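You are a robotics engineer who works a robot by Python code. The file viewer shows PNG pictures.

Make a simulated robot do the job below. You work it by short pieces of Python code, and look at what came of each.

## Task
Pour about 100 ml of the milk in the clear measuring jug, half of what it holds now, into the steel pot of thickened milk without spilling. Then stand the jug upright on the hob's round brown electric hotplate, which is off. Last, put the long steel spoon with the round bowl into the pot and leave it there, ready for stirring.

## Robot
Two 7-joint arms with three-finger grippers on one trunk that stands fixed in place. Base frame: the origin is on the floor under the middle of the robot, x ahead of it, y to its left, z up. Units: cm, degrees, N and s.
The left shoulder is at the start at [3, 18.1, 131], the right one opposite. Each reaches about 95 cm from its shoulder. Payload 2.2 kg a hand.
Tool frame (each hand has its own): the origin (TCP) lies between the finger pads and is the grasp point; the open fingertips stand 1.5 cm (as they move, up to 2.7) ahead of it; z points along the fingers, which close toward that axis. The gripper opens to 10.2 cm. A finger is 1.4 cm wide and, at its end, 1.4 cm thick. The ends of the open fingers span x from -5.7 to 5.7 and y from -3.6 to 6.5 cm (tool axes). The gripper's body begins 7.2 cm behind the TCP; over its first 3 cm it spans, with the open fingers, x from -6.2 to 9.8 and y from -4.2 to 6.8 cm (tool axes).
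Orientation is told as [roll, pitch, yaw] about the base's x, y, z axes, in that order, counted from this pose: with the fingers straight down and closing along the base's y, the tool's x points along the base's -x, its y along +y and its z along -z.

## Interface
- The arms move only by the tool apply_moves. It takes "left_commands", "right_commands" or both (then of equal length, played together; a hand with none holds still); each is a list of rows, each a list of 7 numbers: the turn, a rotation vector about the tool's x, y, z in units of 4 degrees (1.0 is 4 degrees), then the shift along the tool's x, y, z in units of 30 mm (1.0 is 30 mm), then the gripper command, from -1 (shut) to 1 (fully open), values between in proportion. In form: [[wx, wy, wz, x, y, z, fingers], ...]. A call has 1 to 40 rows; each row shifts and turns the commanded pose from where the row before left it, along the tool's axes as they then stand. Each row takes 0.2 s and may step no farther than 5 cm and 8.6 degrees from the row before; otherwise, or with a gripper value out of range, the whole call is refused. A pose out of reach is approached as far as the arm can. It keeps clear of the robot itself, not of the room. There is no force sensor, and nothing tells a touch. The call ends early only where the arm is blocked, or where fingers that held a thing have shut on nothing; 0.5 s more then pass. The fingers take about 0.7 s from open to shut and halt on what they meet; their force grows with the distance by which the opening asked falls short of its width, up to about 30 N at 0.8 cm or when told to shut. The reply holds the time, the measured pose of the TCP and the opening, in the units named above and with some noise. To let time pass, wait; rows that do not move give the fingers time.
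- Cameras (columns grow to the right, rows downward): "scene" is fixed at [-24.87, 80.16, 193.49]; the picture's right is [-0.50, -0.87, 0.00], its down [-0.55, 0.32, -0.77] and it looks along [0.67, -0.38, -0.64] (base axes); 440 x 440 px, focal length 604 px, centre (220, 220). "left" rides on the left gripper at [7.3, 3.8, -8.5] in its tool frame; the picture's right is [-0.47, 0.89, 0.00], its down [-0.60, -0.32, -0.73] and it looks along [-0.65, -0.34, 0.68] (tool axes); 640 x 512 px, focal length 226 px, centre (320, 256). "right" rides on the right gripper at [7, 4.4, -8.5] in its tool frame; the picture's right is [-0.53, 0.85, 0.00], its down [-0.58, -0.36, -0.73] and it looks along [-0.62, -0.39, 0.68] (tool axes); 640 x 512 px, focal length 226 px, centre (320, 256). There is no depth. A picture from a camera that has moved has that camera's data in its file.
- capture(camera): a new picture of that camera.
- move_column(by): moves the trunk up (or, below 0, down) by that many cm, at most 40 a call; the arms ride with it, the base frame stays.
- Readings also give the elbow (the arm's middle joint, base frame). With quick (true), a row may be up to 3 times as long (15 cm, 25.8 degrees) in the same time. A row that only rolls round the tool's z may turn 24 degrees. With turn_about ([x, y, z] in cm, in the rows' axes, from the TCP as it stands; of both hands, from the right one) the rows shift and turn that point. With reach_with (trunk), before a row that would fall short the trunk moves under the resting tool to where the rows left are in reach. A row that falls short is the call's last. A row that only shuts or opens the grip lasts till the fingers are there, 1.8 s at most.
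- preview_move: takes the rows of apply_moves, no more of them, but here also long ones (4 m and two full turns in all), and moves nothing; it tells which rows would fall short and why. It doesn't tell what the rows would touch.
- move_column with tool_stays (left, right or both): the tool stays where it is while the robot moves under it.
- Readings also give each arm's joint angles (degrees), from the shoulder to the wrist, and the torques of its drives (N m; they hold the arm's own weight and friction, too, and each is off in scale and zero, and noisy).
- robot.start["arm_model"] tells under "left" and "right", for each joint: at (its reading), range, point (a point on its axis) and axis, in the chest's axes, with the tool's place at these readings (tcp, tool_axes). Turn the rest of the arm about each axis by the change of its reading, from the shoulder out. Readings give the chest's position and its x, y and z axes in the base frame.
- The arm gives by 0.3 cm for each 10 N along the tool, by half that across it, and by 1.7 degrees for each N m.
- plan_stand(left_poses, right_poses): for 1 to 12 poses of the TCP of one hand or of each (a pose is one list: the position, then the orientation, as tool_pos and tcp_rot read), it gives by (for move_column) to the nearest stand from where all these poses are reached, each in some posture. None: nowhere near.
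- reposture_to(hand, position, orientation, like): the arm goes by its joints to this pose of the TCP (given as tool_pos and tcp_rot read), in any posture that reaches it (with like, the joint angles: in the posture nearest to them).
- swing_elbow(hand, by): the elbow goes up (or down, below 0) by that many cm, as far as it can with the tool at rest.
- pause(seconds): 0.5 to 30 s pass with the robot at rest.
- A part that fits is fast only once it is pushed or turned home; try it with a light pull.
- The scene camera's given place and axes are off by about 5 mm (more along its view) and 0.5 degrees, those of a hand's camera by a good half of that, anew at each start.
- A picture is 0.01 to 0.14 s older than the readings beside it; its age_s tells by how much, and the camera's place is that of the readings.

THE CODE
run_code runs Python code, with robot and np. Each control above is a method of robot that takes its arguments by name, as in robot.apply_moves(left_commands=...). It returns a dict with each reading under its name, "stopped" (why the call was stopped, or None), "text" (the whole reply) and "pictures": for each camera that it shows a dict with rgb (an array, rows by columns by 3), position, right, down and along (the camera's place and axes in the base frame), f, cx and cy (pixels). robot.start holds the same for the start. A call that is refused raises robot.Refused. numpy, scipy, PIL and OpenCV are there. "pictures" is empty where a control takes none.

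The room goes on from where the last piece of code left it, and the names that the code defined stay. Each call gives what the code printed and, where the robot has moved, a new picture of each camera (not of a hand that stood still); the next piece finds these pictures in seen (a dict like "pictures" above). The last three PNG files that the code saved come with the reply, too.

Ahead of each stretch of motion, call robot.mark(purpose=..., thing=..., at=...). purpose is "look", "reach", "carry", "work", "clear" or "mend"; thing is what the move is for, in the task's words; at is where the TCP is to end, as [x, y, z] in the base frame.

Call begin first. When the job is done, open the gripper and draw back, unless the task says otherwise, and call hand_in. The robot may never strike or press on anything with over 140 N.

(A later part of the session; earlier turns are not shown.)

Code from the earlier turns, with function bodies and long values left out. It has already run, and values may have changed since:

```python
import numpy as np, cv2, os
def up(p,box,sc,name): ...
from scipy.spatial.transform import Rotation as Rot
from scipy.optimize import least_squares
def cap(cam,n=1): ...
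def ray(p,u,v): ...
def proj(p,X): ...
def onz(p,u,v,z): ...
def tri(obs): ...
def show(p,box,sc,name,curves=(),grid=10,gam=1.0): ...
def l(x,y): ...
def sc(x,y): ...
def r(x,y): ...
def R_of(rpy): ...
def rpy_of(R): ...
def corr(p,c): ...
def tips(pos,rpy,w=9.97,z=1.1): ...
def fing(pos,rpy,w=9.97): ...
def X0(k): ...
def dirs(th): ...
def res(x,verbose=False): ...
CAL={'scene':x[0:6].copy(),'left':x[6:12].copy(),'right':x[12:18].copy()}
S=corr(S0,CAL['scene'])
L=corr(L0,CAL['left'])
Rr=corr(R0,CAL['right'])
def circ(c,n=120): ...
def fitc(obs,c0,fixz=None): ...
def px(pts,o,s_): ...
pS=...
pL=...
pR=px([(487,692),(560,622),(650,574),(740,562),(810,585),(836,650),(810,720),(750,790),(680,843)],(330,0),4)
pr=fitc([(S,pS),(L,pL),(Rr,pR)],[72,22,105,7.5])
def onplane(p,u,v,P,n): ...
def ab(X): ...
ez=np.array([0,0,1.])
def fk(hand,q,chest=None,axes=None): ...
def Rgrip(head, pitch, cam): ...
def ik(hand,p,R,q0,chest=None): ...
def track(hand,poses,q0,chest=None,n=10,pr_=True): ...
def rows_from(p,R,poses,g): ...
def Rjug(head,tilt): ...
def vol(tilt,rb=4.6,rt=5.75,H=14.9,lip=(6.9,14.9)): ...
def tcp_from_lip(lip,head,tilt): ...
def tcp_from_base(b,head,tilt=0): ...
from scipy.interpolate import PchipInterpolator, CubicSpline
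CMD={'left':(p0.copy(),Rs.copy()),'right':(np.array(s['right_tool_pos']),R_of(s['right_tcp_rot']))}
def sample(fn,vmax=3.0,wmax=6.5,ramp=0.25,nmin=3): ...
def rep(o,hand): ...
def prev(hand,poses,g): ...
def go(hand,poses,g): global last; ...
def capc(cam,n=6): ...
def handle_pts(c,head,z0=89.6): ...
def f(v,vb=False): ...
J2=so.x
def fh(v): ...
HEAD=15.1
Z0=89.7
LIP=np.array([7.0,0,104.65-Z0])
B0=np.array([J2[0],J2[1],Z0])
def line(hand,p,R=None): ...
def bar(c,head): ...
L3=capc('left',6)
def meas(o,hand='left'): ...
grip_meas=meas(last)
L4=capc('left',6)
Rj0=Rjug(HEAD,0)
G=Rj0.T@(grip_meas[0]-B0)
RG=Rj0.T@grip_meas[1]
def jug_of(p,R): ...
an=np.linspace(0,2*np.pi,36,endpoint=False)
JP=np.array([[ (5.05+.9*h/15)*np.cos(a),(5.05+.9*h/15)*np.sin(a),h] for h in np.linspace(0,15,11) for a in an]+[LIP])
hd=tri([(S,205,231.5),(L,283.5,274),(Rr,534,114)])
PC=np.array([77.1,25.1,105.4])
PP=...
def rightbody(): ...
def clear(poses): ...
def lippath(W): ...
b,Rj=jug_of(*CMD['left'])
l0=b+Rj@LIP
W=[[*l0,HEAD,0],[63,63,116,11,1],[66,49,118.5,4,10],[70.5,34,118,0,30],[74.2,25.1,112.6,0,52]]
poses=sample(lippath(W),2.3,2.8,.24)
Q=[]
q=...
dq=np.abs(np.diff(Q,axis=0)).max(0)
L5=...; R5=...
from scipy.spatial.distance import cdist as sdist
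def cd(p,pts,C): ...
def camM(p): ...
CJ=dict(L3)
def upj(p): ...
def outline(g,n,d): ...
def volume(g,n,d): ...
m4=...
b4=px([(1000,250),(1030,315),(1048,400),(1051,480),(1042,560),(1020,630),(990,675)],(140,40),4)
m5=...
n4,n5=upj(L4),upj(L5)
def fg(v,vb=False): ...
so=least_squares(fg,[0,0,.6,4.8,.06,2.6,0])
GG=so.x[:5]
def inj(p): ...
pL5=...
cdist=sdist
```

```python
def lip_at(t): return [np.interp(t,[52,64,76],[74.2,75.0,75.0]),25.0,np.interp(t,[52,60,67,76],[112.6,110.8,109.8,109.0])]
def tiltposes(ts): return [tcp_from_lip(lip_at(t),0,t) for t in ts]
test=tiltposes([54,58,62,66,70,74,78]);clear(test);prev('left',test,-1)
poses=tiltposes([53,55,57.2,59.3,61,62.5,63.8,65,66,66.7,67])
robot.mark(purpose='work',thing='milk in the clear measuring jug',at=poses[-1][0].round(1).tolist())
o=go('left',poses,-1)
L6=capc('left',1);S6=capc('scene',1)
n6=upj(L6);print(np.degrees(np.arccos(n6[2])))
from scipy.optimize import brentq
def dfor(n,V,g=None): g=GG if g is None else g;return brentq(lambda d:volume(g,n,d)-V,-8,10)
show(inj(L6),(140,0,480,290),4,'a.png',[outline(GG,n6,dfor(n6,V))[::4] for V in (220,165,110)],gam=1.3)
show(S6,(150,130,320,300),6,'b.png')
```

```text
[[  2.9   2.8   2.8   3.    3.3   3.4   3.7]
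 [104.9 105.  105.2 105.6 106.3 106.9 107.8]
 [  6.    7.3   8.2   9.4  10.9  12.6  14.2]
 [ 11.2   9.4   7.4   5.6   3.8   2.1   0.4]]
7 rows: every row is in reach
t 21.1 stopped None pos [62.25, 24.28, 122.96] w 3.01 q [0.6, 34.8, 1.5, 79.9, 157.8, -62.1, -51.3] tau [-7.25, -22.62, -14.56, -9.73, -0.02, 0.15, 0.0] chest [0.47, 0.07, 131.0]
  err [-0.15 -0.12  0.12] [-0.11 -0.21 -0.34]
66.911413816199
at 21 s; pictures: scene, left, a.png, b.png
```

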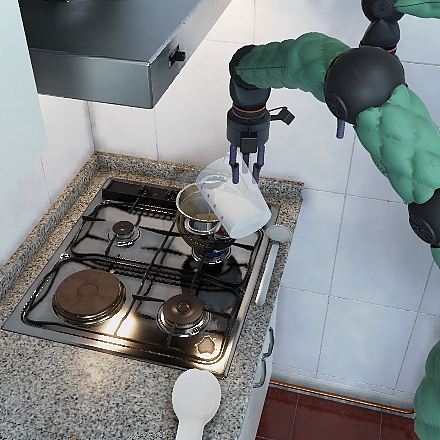

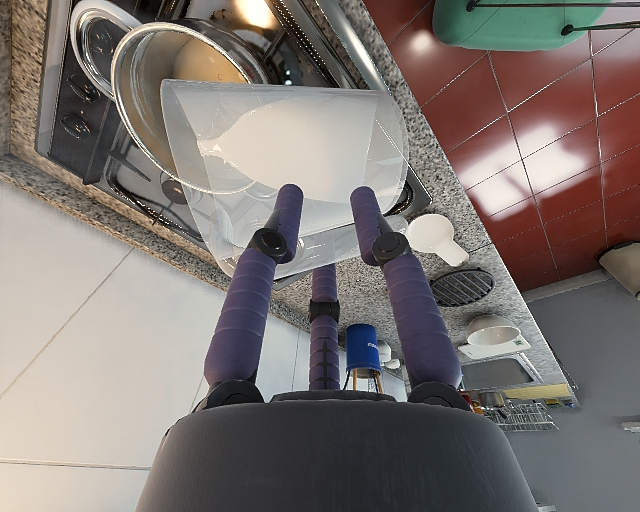

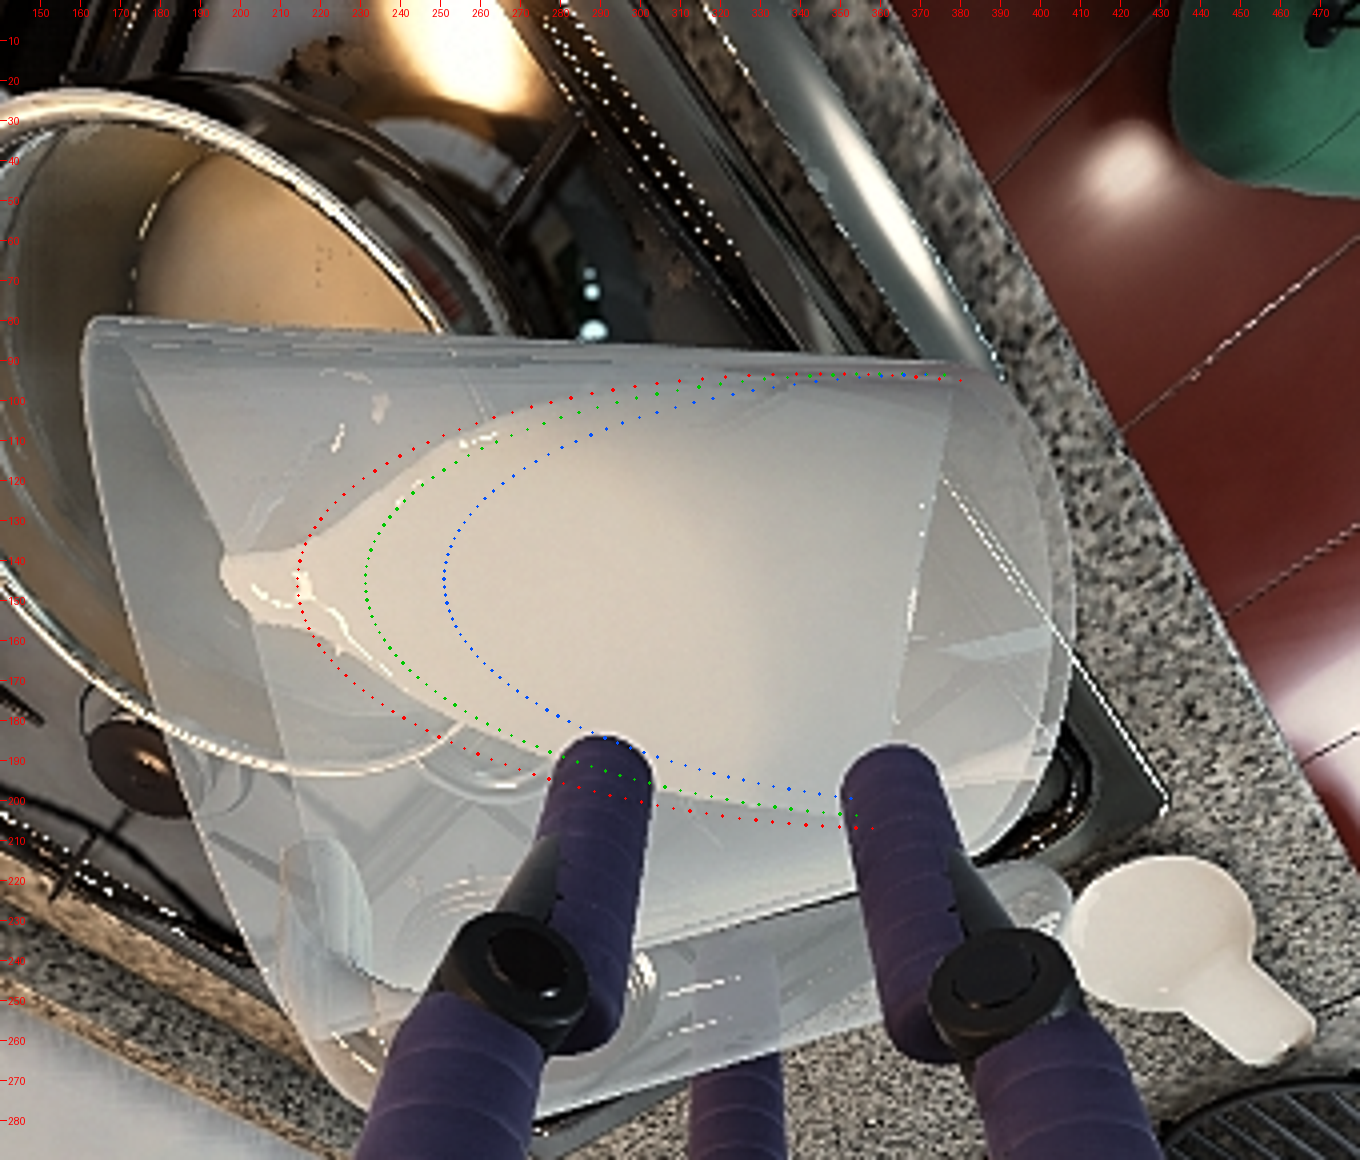

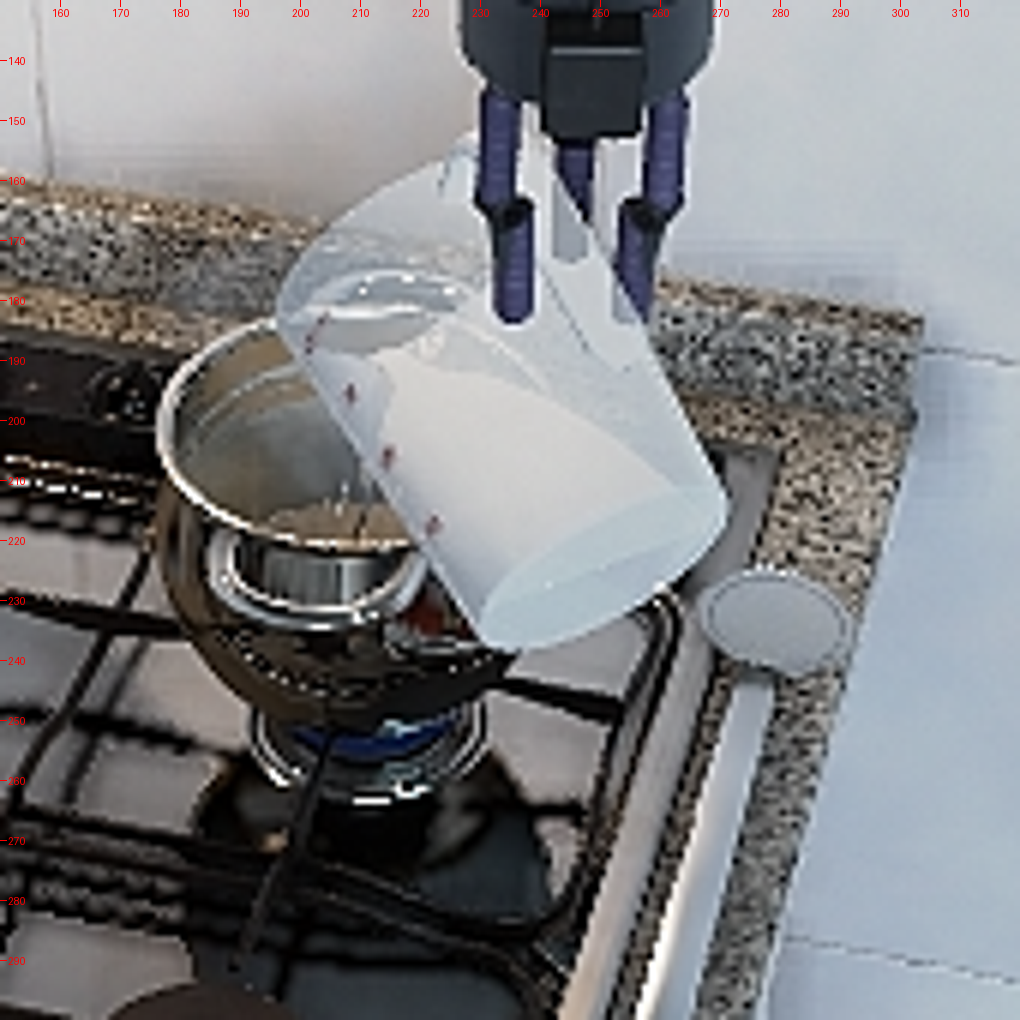

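```python
rim4=px([(84,200),(86,260),(105,390),(142,515),(185,620),(240,765),(290,860),(140,205),(190,300),(275,530),(292,610)],(140,40),4)
CJ0=dict(CJ)
def mk(v):
    q=dict(CJ0);Rx=Rot.from_rotvec(np.radians([v[7],v[8],0])).as_matrix()
    q['position']=Rx@(CJ0['position']-[0,0,7])+[0,0,7];q['right'],q['down'],q['along']=(Rx@camM(CJ0)).T
    B=Rot.from_rotvec(np.radians(v[9:12])).as_matrix()
    return q,(lambda p:B@camM(q)@camM(p).T@ez)
def fg(v,vb=False):
    g=v[:5];q,uj=mk(v);a,b=uj(L4),uj(L5)
    o=[cd(q,m4,outline(g,a,v[5])),cd(q,m5,outline(g,b,v[6])),cd(q,b4,circ((g[0],g[1],g[2],g[3]),200)),.5*cd(q,rim4,circ((g[0],g[1],v[12],g[3]+g[4]*(v[12]-g[2])+.15),200)),[g[0]/.15,g[1]/.15],v[7:12]/.4,[(volume(g,a,v[5])-volume(g,b,v[6]))/1]]
    if vb: print([np.round(e,1).tolist() for e in o],volume(g,a,v[5]))
    return np.concatenate(o)
so=least_squares(fg,[0,0,.8,4.9,.05,2.6,1.3,0,0,0,0,0,15]);VV=so.x;GG=VV[:5];print(VV.round(3));fg(VV,1)
CJ,upj=mk(VV);V0=volume(GG,upj(L4),VV[5])
def dense(X): return np.vstack([X[1:-2:4],np.linspace(X[-2],X[-1],30)])
def readV(p,pts):
    n=upj(p);so=least_squares(lambda d:cd(CJ,pts,outline(GG,n,d[0])),[dfor(n,130)]);return round(volume(GG,n,so.x[0]),1),so.fun.round(1)
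print('chord5',readV(L5,m5[-4:]),'side5',readV(L5,m5[:-4]))
print('chord6',readV(L6,px([(950,410),(935,500),(914,600),(893,725)],(140,0),4)),'side6',readV(L6,px([(560,412),(500,428),(480,725),(540,751),(700,799),(800,815)],(140,0),4)))
o=robot.capture(camera='left');print(o.get('time_s'));L7=corr(o['pictures']['left'],CAL['left']);n7=upj(L7)
show(inj(L7),(170,60,430,240),5,'a.png',gam=1.5)
show(inj(L7),(170,60,430,240),5,'b.png',[dense(outline(GG,n7,dfor(n7,V*V0))) for V in (1,.75,.5)],gam=1.5)
```

```text
[-0.102  0.198  0.788  4.886  0.076  2.698  1.194  0.32  -0.426  0.176  0.559  0.291 15.021]
[[-0.5, -1.4, -1.6, -0.8, -0.2, -0.3, -0.8, 0.8, 0.3, -1.2, -1.4, -1.4, 0.0], [-0.8, -0.1, 0.1, 0.4, 0.4, 0.0, 0.3, 0.3, 0.1, 0.2, 0.8, 0.5, -1.0, -0.5, -0.2, 0.4], [1.6, 0.4, -0.1, -0.2, 0.0, 0.3, 0.4], [0.1, -0.1, -0.8, -0.4, 0.6, 0.3, 0.2, -0.1, -0.3, -0.4, 0.3], [-0.7, 1.3], [0.8, -1.1, 0.4, 1.4, 0.7], [-0.2]] 210.9829492266395
chord5 (np.float64(207.3), array([-0.6, -0.1,  0.1,  0.8])) side5 (np.float64(212.6), array([-0.9, -0.2, -0. ,  0.2,  0.1, -0.2,  0. ,  0.1, -0.1,  0.1,  0.7,  0.4]))
chord6 (np.float64(200.6), array([ 0.2,  0.4, -0.4, -0.2])) side6 (np.float64(165.4), array([ 0.1,  0.7, -1.2, -0.9,  1. ,  1.7]))
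None
at 24 s; pictures: a.png, b.png
```

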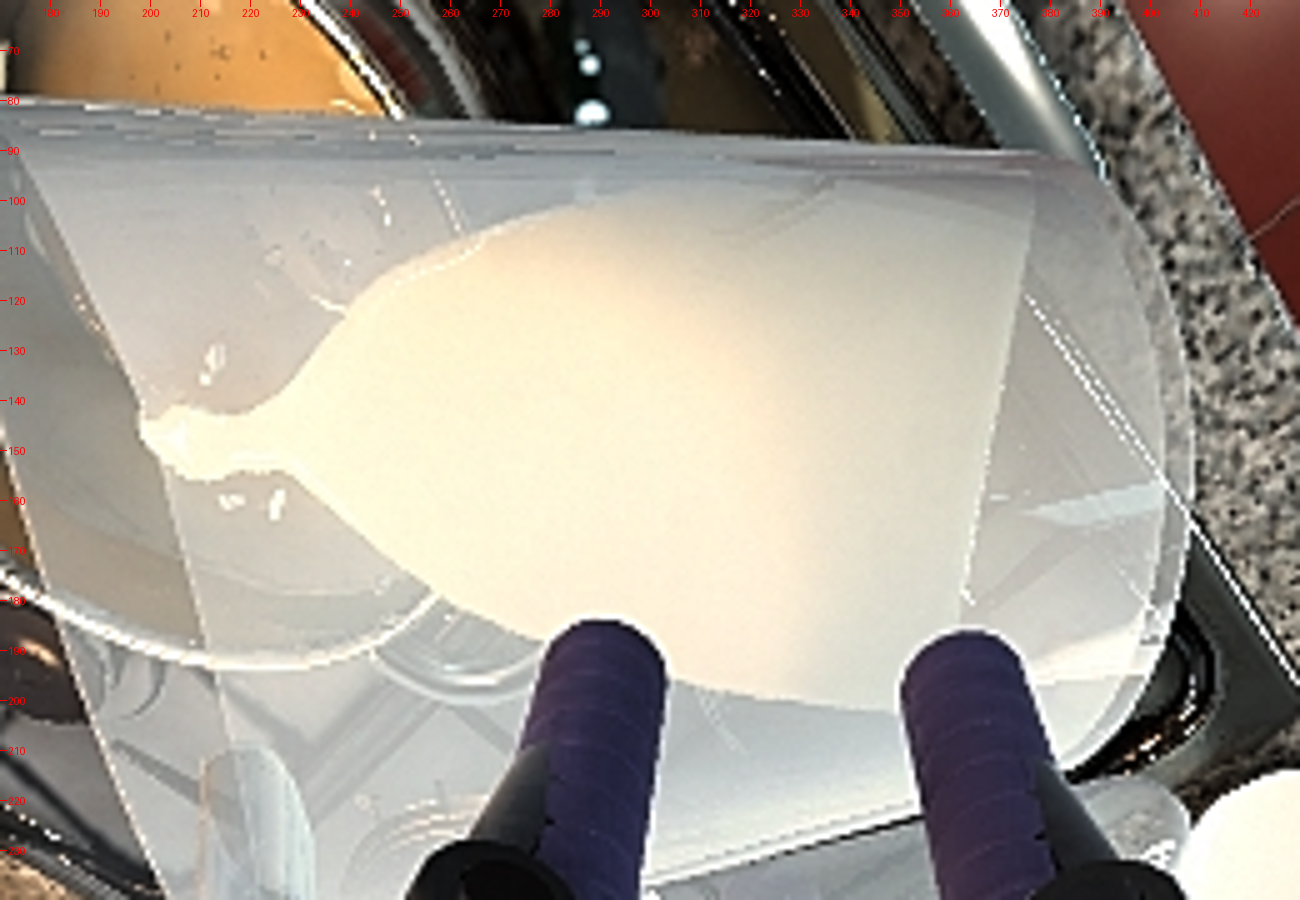

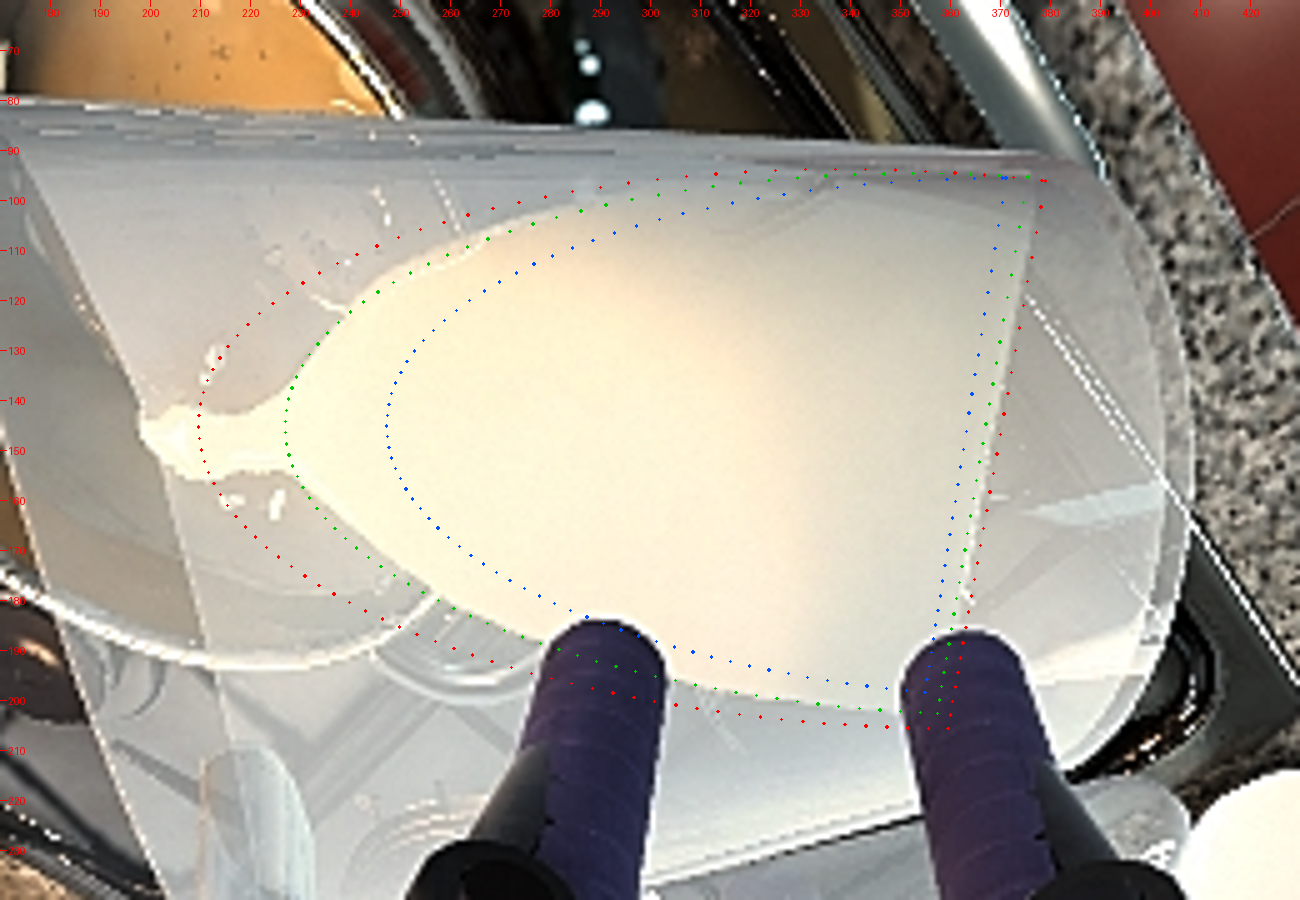

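```python
o=go('left',tiltposes([67.5,68.3,69.1,69.7,70]),-1)
robot.pause(seconds=1.2)
L8=capc('left',1);n8=upj(L8);print(np.degrees(np.arccos(n8[2])))
show(inj(L8),(170,60,430,240),5,'a.png',gam=1.5)
show(inj(L8),(170,60,430,240),5,'b.png',[dense(outline(GG,n8,dfor(n8,V*V0))) for V in (.7,.6,.5,.4)],gam=1.5)
```

```text
t 27.1 stopped None pos [62.81, 24.42, 123.4] w 3.01 q [0.5, 38.0, 0.1, 75.4, 158.8, -67.5, -52.5] tau [-8.13, -23.72, -14.39, -9.24, -0.15, 0.14, 0.13] chest [0.5, 0.07, 131.0]
  err [-0.29  0.02  0.19] [-0.32 -0.22 -0.19]
69.65748472865374
at 29 s; pictures: scene, left, a.png, b.png
```

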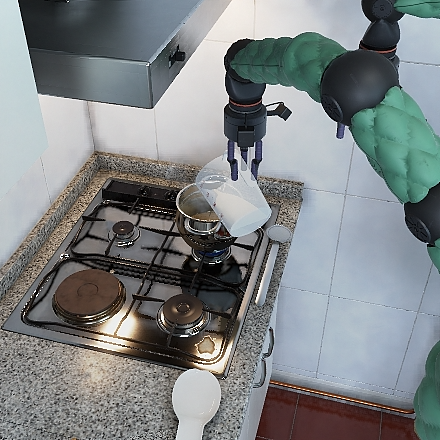

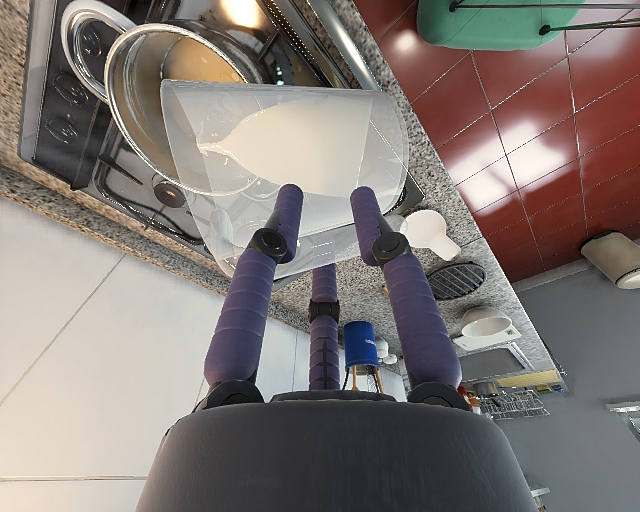

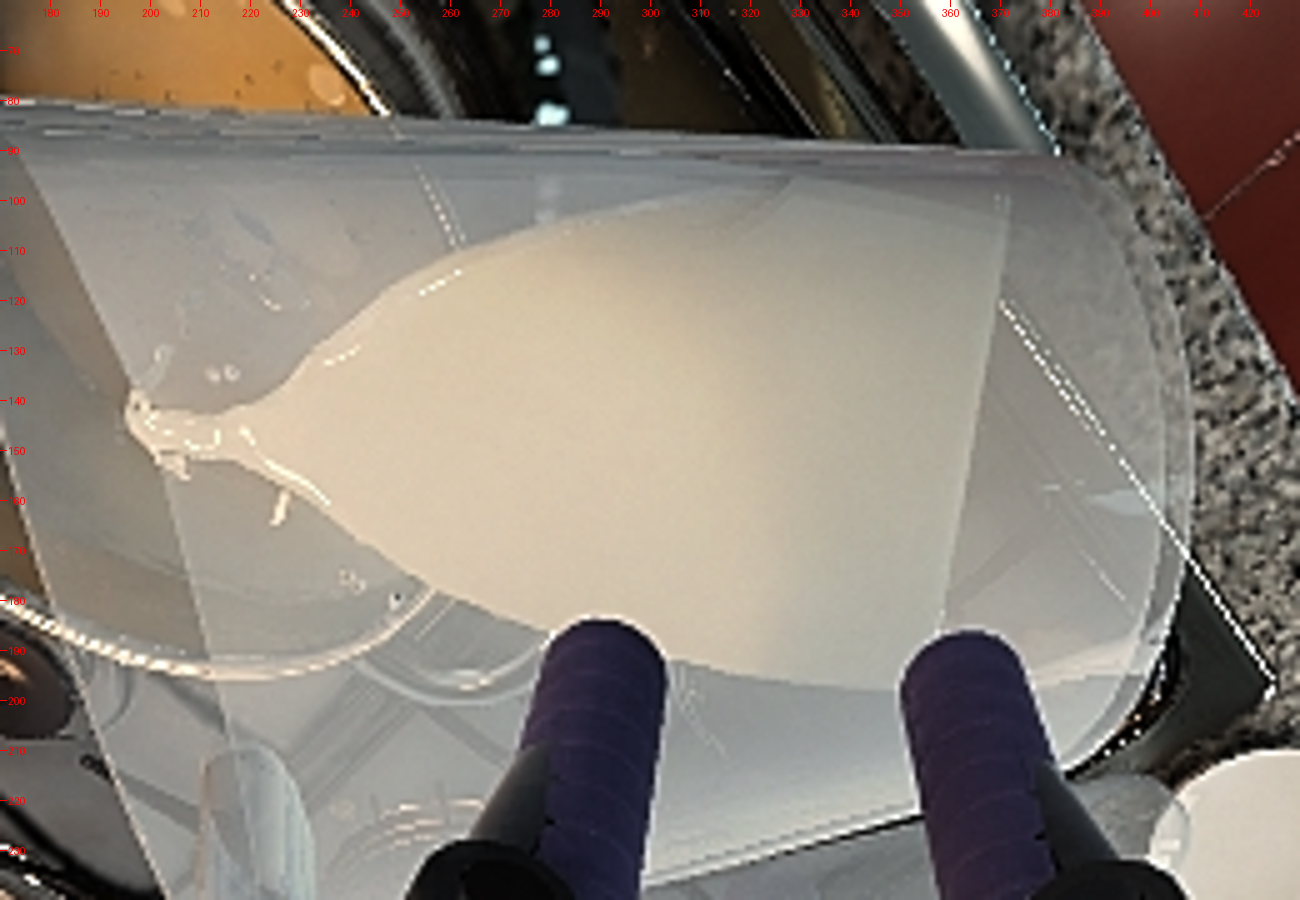

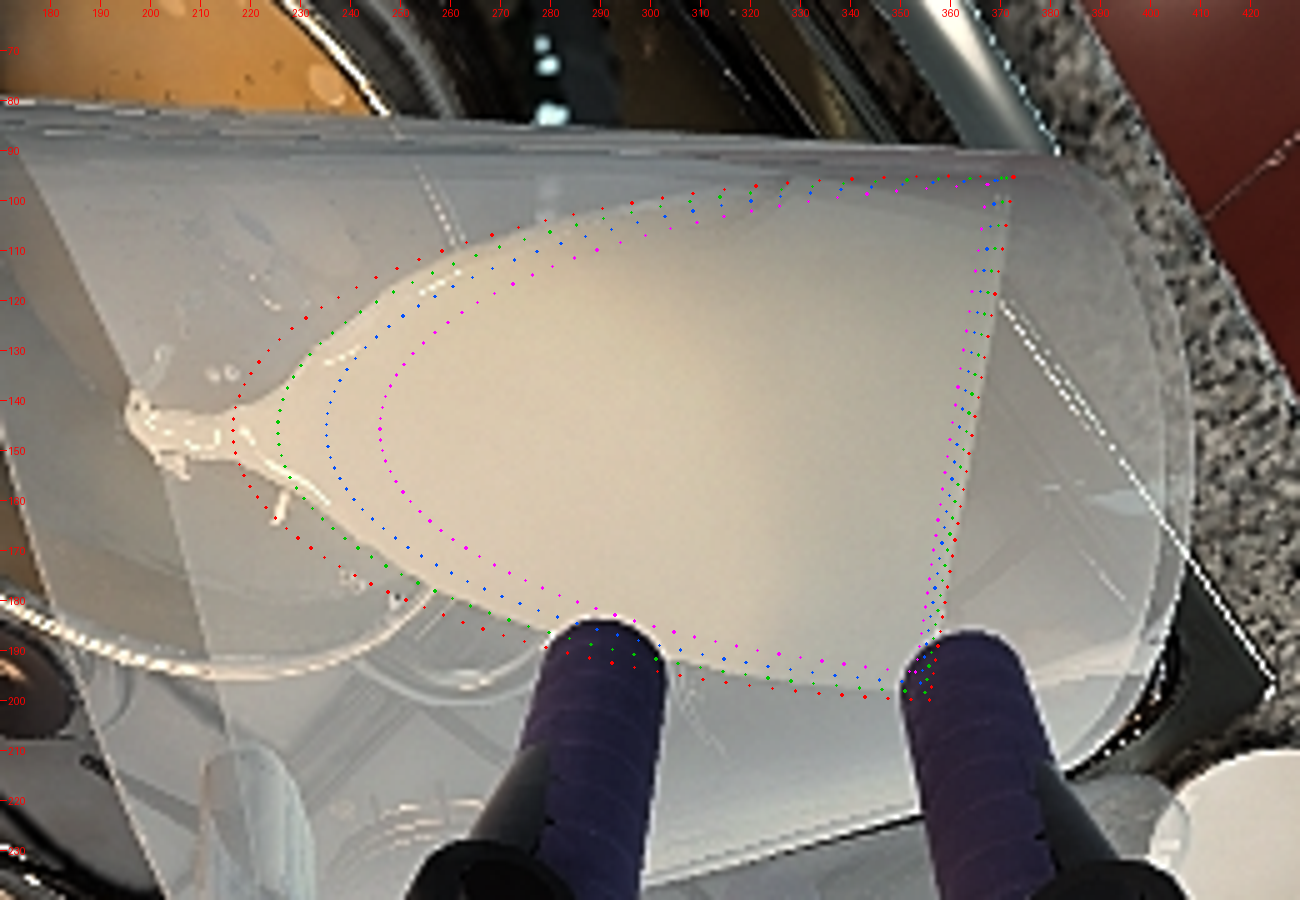

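```python
o7=(170,60)
m7=px([(1033,200),(1018,300),(1000,400),(981,500),(961,610),(650,189),(580,205),(510,224),(450,248),(440,598),(490,622),(535,639),(700,686),(790,702),(880,711)],o7,5)
m8=px([(1009,210),(998,300),(982,400),(964,500),(944,610),(660,200),(590,214),(520,230),(460,250),(440,592),(490,613),(535,629),(700,665),(790,681),(880,689)],o7,5)
def fg(v,vb=False):
    g=v[:5];q,uj=mk(v);a,b,c,d=uj(L4),uj(L5),uj(L7),uj(L8)
    o=[cd(q,m4,outline(g,a,v[5])),cd(q,m5,outline(g,b,v[6])),cd(q,m7,outline(g,c,v[13])),cd(q,m8,outline(g,d,v[14])),cd(q,b4,circ((g[0],g[1],g[2],g[3]),200)),.5*cd(q,rim4,circ((g[0],g[1],v[12],g[3]+g[4]*(v[12]-g[2])+.15),200)),[g[0]/.15,g[1]/.15],v[7:12]/.4,[(volume(g,a,v[5])-volume(g,b,v[6]))/1]]
    if vb: print([np.round(e,1).tolist() for e in o],volume(g,a,v[5]),volume(g,c,v[13]),volume(g,d,v[14]))
    return np.concatenate(o)
so=least_squares(fg,np.r_[VV[:13],dfor(n7,160),dfor(n8,130)]);VV=so.x;GG=VV[:5];print(VV.round(3));fg(VV,1)
CJ,upj=mk(VV);V0=volume(GG,upj(L4),VV[5]);fr8=volume(GG,upj(L8),VV[14])/V0;print('fraction',fr8)
if fr8>.58:
    o=go('left',tiltposes([70.4,70.9,71.2]),-1)
    robot.pause(seconds=1.0)
L9=capc('left',1);n9=upj(L9);print(np.degrees(np.arccos(n9[2])))
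show(inj(L9),(170,60,430,240),5,'a.png',gam=1.5)
show(inj(L9),(170,60,430,240),5,'b.png',[dense(outline(GG,n9,dfor(n9,V*V0))) for V in (.6,.5,.4)],gam=1.5)
```

```text
[-0.072  0.143  0.753  4.868  0.07   2.738  1.233  0.1   -0.719  0.327  0.629  0.021 15.043 -0.536 -1.139]
[[-0.6, -1.4, -1.5, -0.8, -0.2, -0.2, -0.7, 0.7, 0.3, -1.1, -1.2, -1.0, -0.2], [-1.1, -0.4, -0.2, 0.2, 0.4, 0.3, 0.7, 0.9, 0.8, 0.8, 1.4, 1.0, -2.1, -1.4, -0.9, 0.0], [0.2, 0.8, 0.8, 0.5, 0.5, 0.6, 0.2, 0.2, -0.3, -0.8, -0.5, -0.5, 0.1, 0.3, 0.1], [-0.0, 0.8, 0.9, 0.7, 0.4, 0.3, 0.2, 0.5, 0.4, -0.7, -0.4, -0.2, -0.7, -0.1, -0.3], [1.0, -0.1, -0.5, -0.4, -0.0, 0.5, 0.7], [0.0, -0.1, -0.8, -0.3, 0.7, 0.4, 0.0, 0.0, -0.2, -0.5, 0.2], [-0.5, 1.0], [0.3, -1.8, 0.8, 1.6, 0.1], [-0.2]] 211.92240105465535 165.315001860377 134.86892526577324
fraction 0.6364071216378404
t 31.7 stopped None pos [63.26, 24.29, 123.52] w 3.01 q [0.3, 39.6, -0.5, 73.1, 159.0, -70.0, -52.8] tau [-8.37, -23.45, -14.43, -9.13, -0.02, 0.01, 0.06] chest [0.49, 0.07, 131.0]
  err [-0.13 -0.11  0.17] [ 0.01 -0.19 -0.18]
71.25633685275366
at 33 s; pictures: scene, a.png, b.png
```

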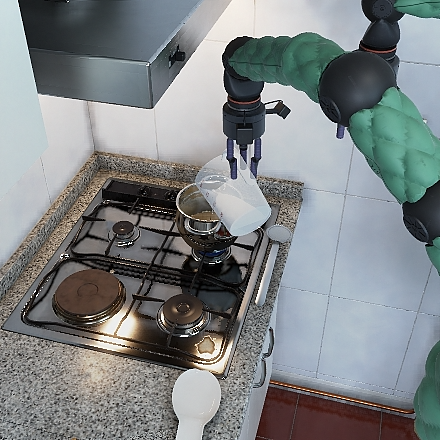

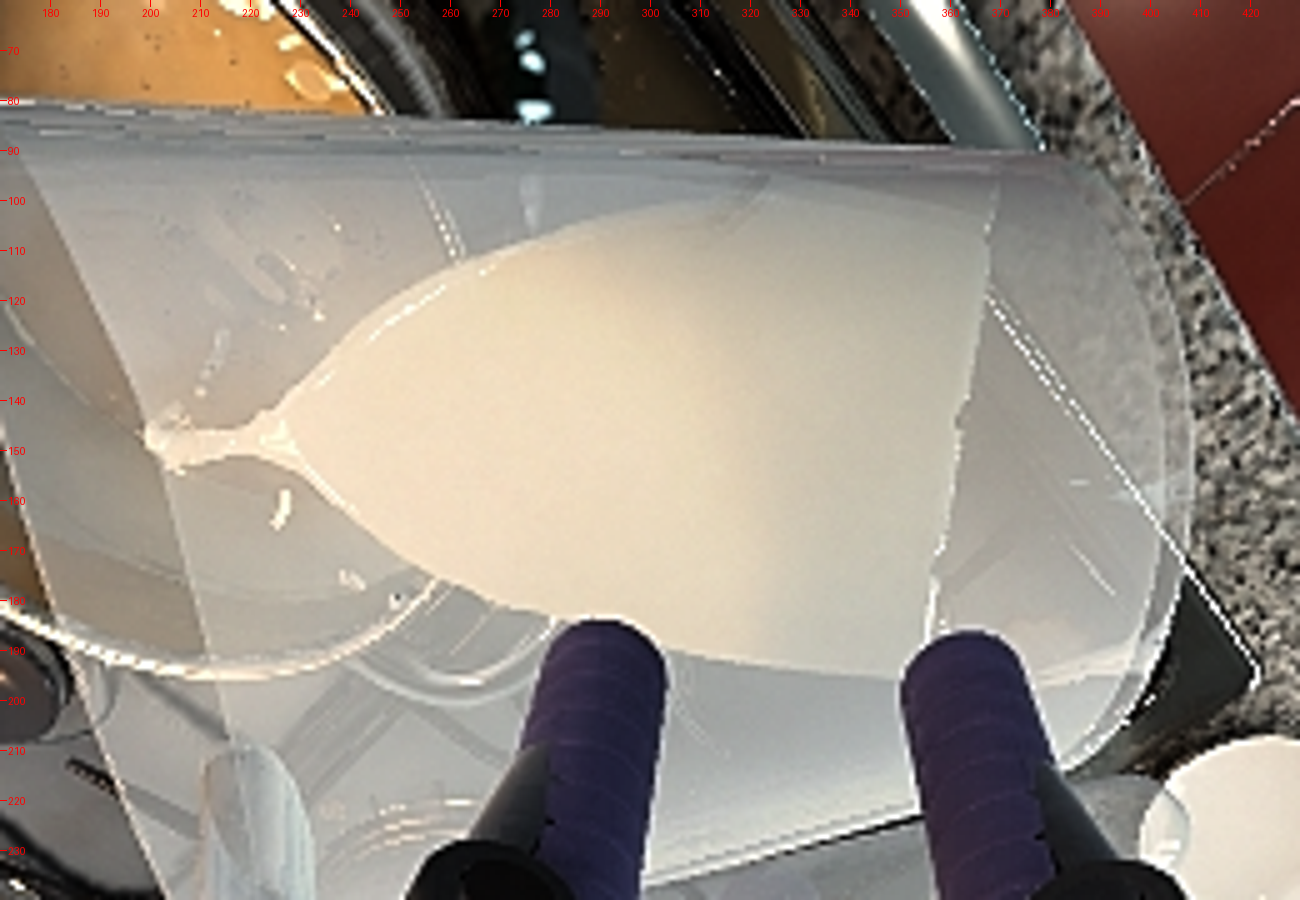

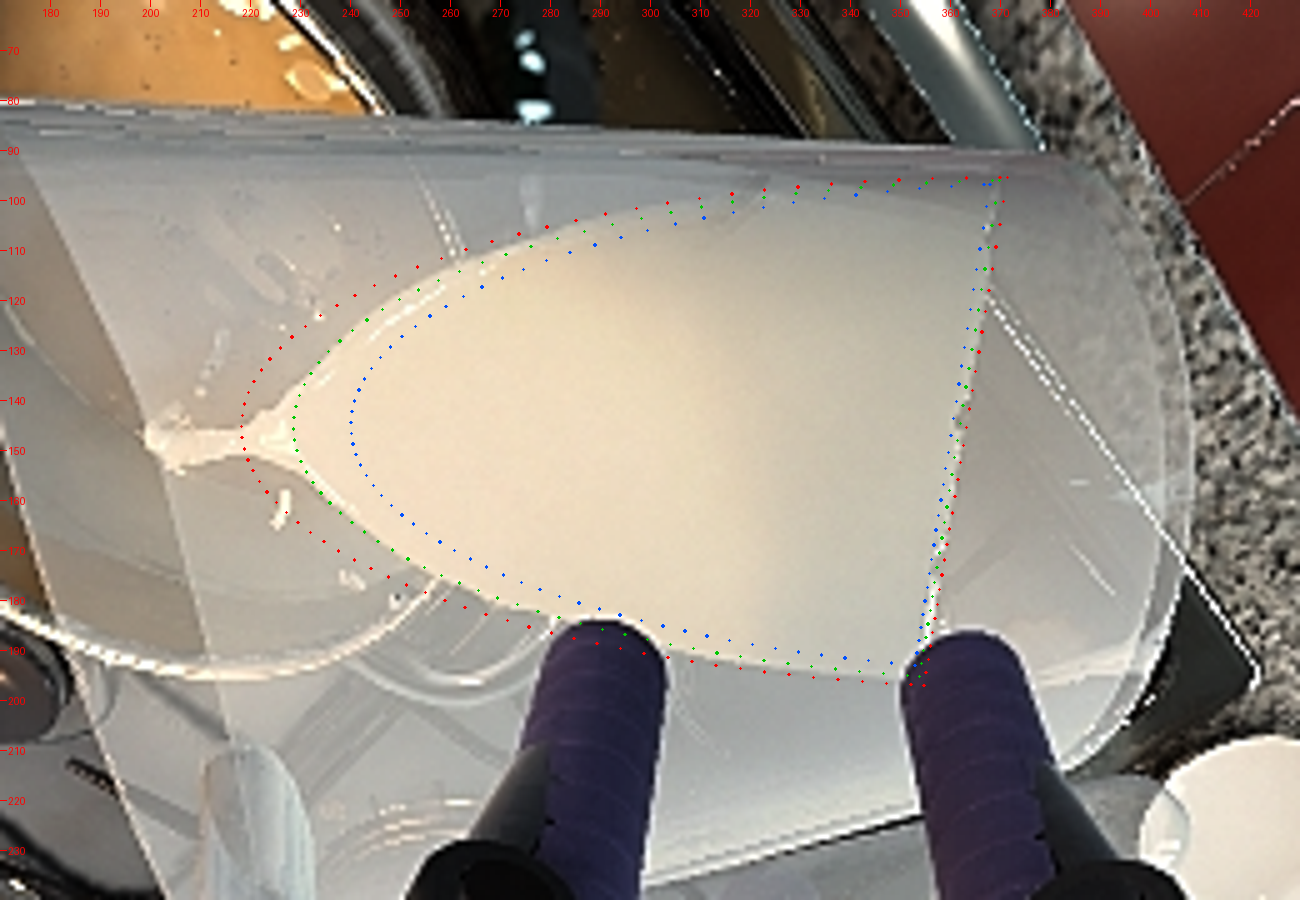

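```python
o=go('left',tiltposes([70,67.8,65,62,59,56,53.7,52.4,52]),-1)
L10=capc('left',4);n10=upj(L10);print(np.degrees(np.arccos(n10[2])))
show(inj(L10),(170,60,430,240),5,'a.png',gam=1.5)
show(inj(L10),(170,60,430,240),5,'b.png',[dense(outline(GG,n10,dfor(n10,V*V0))) for V in (.6,.5,.4)],gam=1.5)
```

```text
t 37.5 stopped None pos [58.45, 24.25, 122.09] w 2.97 q [1.6, 19.5, 8.3, 99.5, 149.2, -37.6, -42.9] tau [-5.92, -19.0, -13.12, -8.76, -0.17, 0.87, 0.0] chest [0.44, 0.07, 131.0]
  err [-0.21 -0.15  0.16] [ 0.04  0.26 -0.23]
52.52102310239798
at 37 s; pictures: scene, left, a.png, b.png
```

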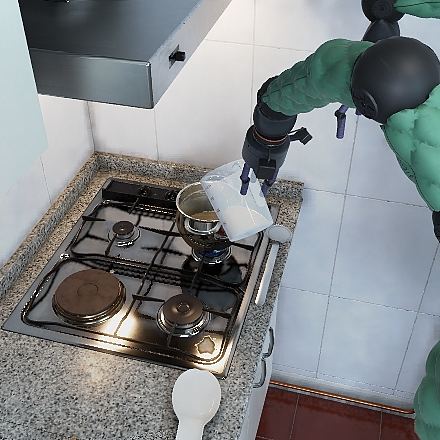

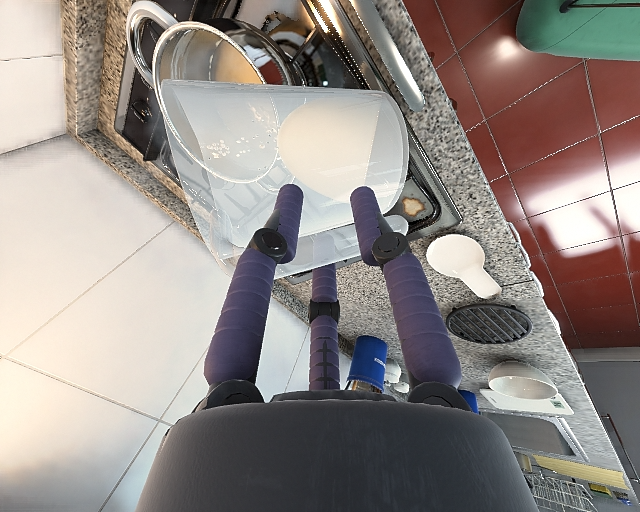

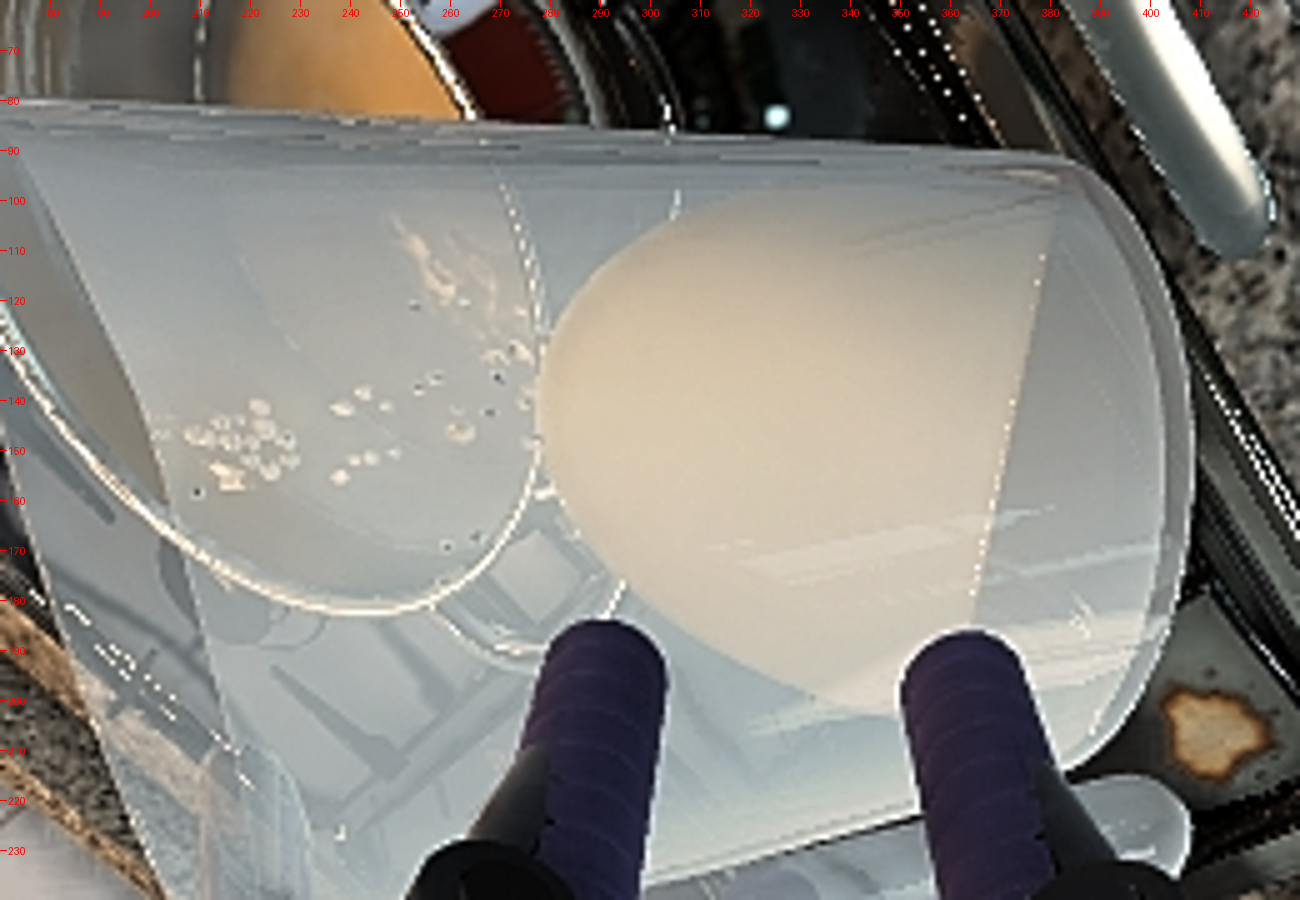

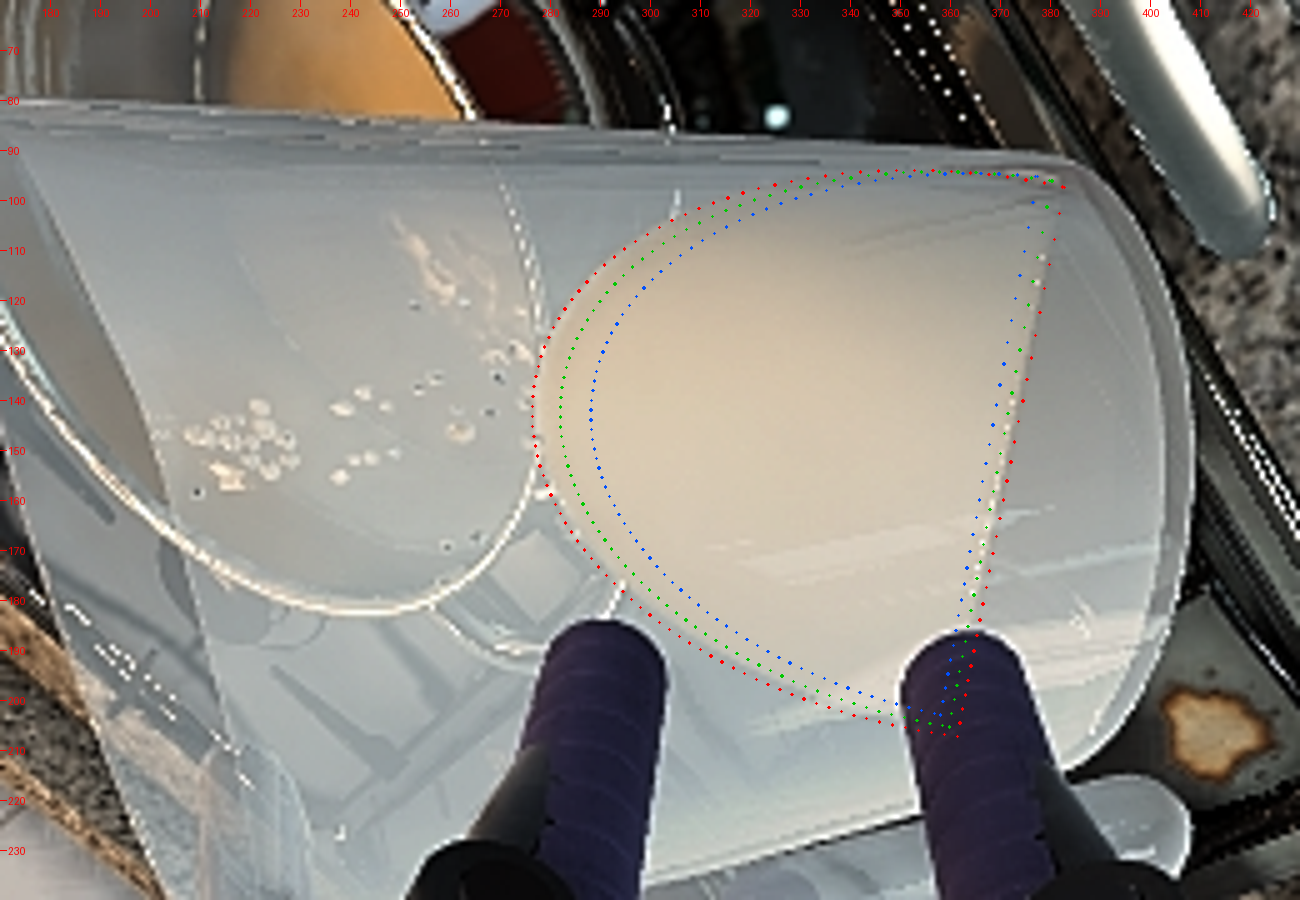

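```python
L11=capc('left',8);n11=upj(L11);S11=capc('scene',8);R11=capc('right',8)
from scipy.ndimage import map_coordinates, gaussian_filter1d
def edgeV(p,cam,tf,n,lo,hi,sel):
    im=p['rgb'].astype(float);im=im[...,0]-.5*im[...,2];Vs=np.linspace(lo,hi,81);out=[]
    for V in Vs:
        X=outline(GG,n,dfor(n,V));A=X[1:-2];c=len(A)//2
        Y={'tip':A[c-60:c+60:2],'chord':np.linspace(X[-2],X[-1],60)[22:52],'right':A[c-110:c-60]}[sel]
        q=proj(cam,tf(Y));out.append(map_coordinates(im,[q[:,1]-.5,q[:,0]-.5],order=1).mean())
    g=-gaussian_filter1d(np.array(out),3,order=1);return round(Vs[g.argmax()],1),round(g.max(),2)
for sel in ('tip','right','chord'):
    print(sel,edgeV(L5,CJ,lambda Y:Y,upj(L5),160,260,sel),edgeV(L10,CJ,lambda Y:Y,n10,80,150,sel),edgeV(L11,CJ,lambda Y:Y,n11,80,150,sel))
def toworld(p): return lambda Y:(Y-CJ['position'])@camM(CJ)@camM(p).T+p['position']
for sel in ('tip','chord'):
    print('R',sel,edgeV(R5,R5,toworld(L5),upj(L5),150,280,sel),edgeV(R11,R11,toworld(L11),n11,70,170,sel))
show(inj(L11),(170,60,430,240),5,'a.png',[dense(outline(GG,n11,dfor(n11,V*V0))) for V in (.6,.5,.4)],gam=1.5)
show(S11,(150,130,320,300),6,'b.png')
show(R11,(380,0,640,260),4,'c.png')
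```

```text
tip (np.float64(215.0), np.float64(1.7)) (np.float64(125.5), np.float64(1.39)) (np.float64(125.5), np.float64(1.42))
right (np.float64(208.8), np.float64(0.91)) (np.float64(129.0), np.float64(1.23)) (np.float64(129.0), np.float64(1.24))
chord (np.float64(205.0), np.float64(1.72)) (np.float64(116.8), np.float64(1.57)) (np.float64(116.8), np.float64(1.55))
R tip (np.float64(221.5), np.float64(1.33)) (np.float64(127.5), np.float64(1.21))
R chord (np.float64(154.9), np.float64(0.03)) (np.float64(80.0), np.float64(0.19))
at 37 s; pictures: a.png, b.png, c.png
```

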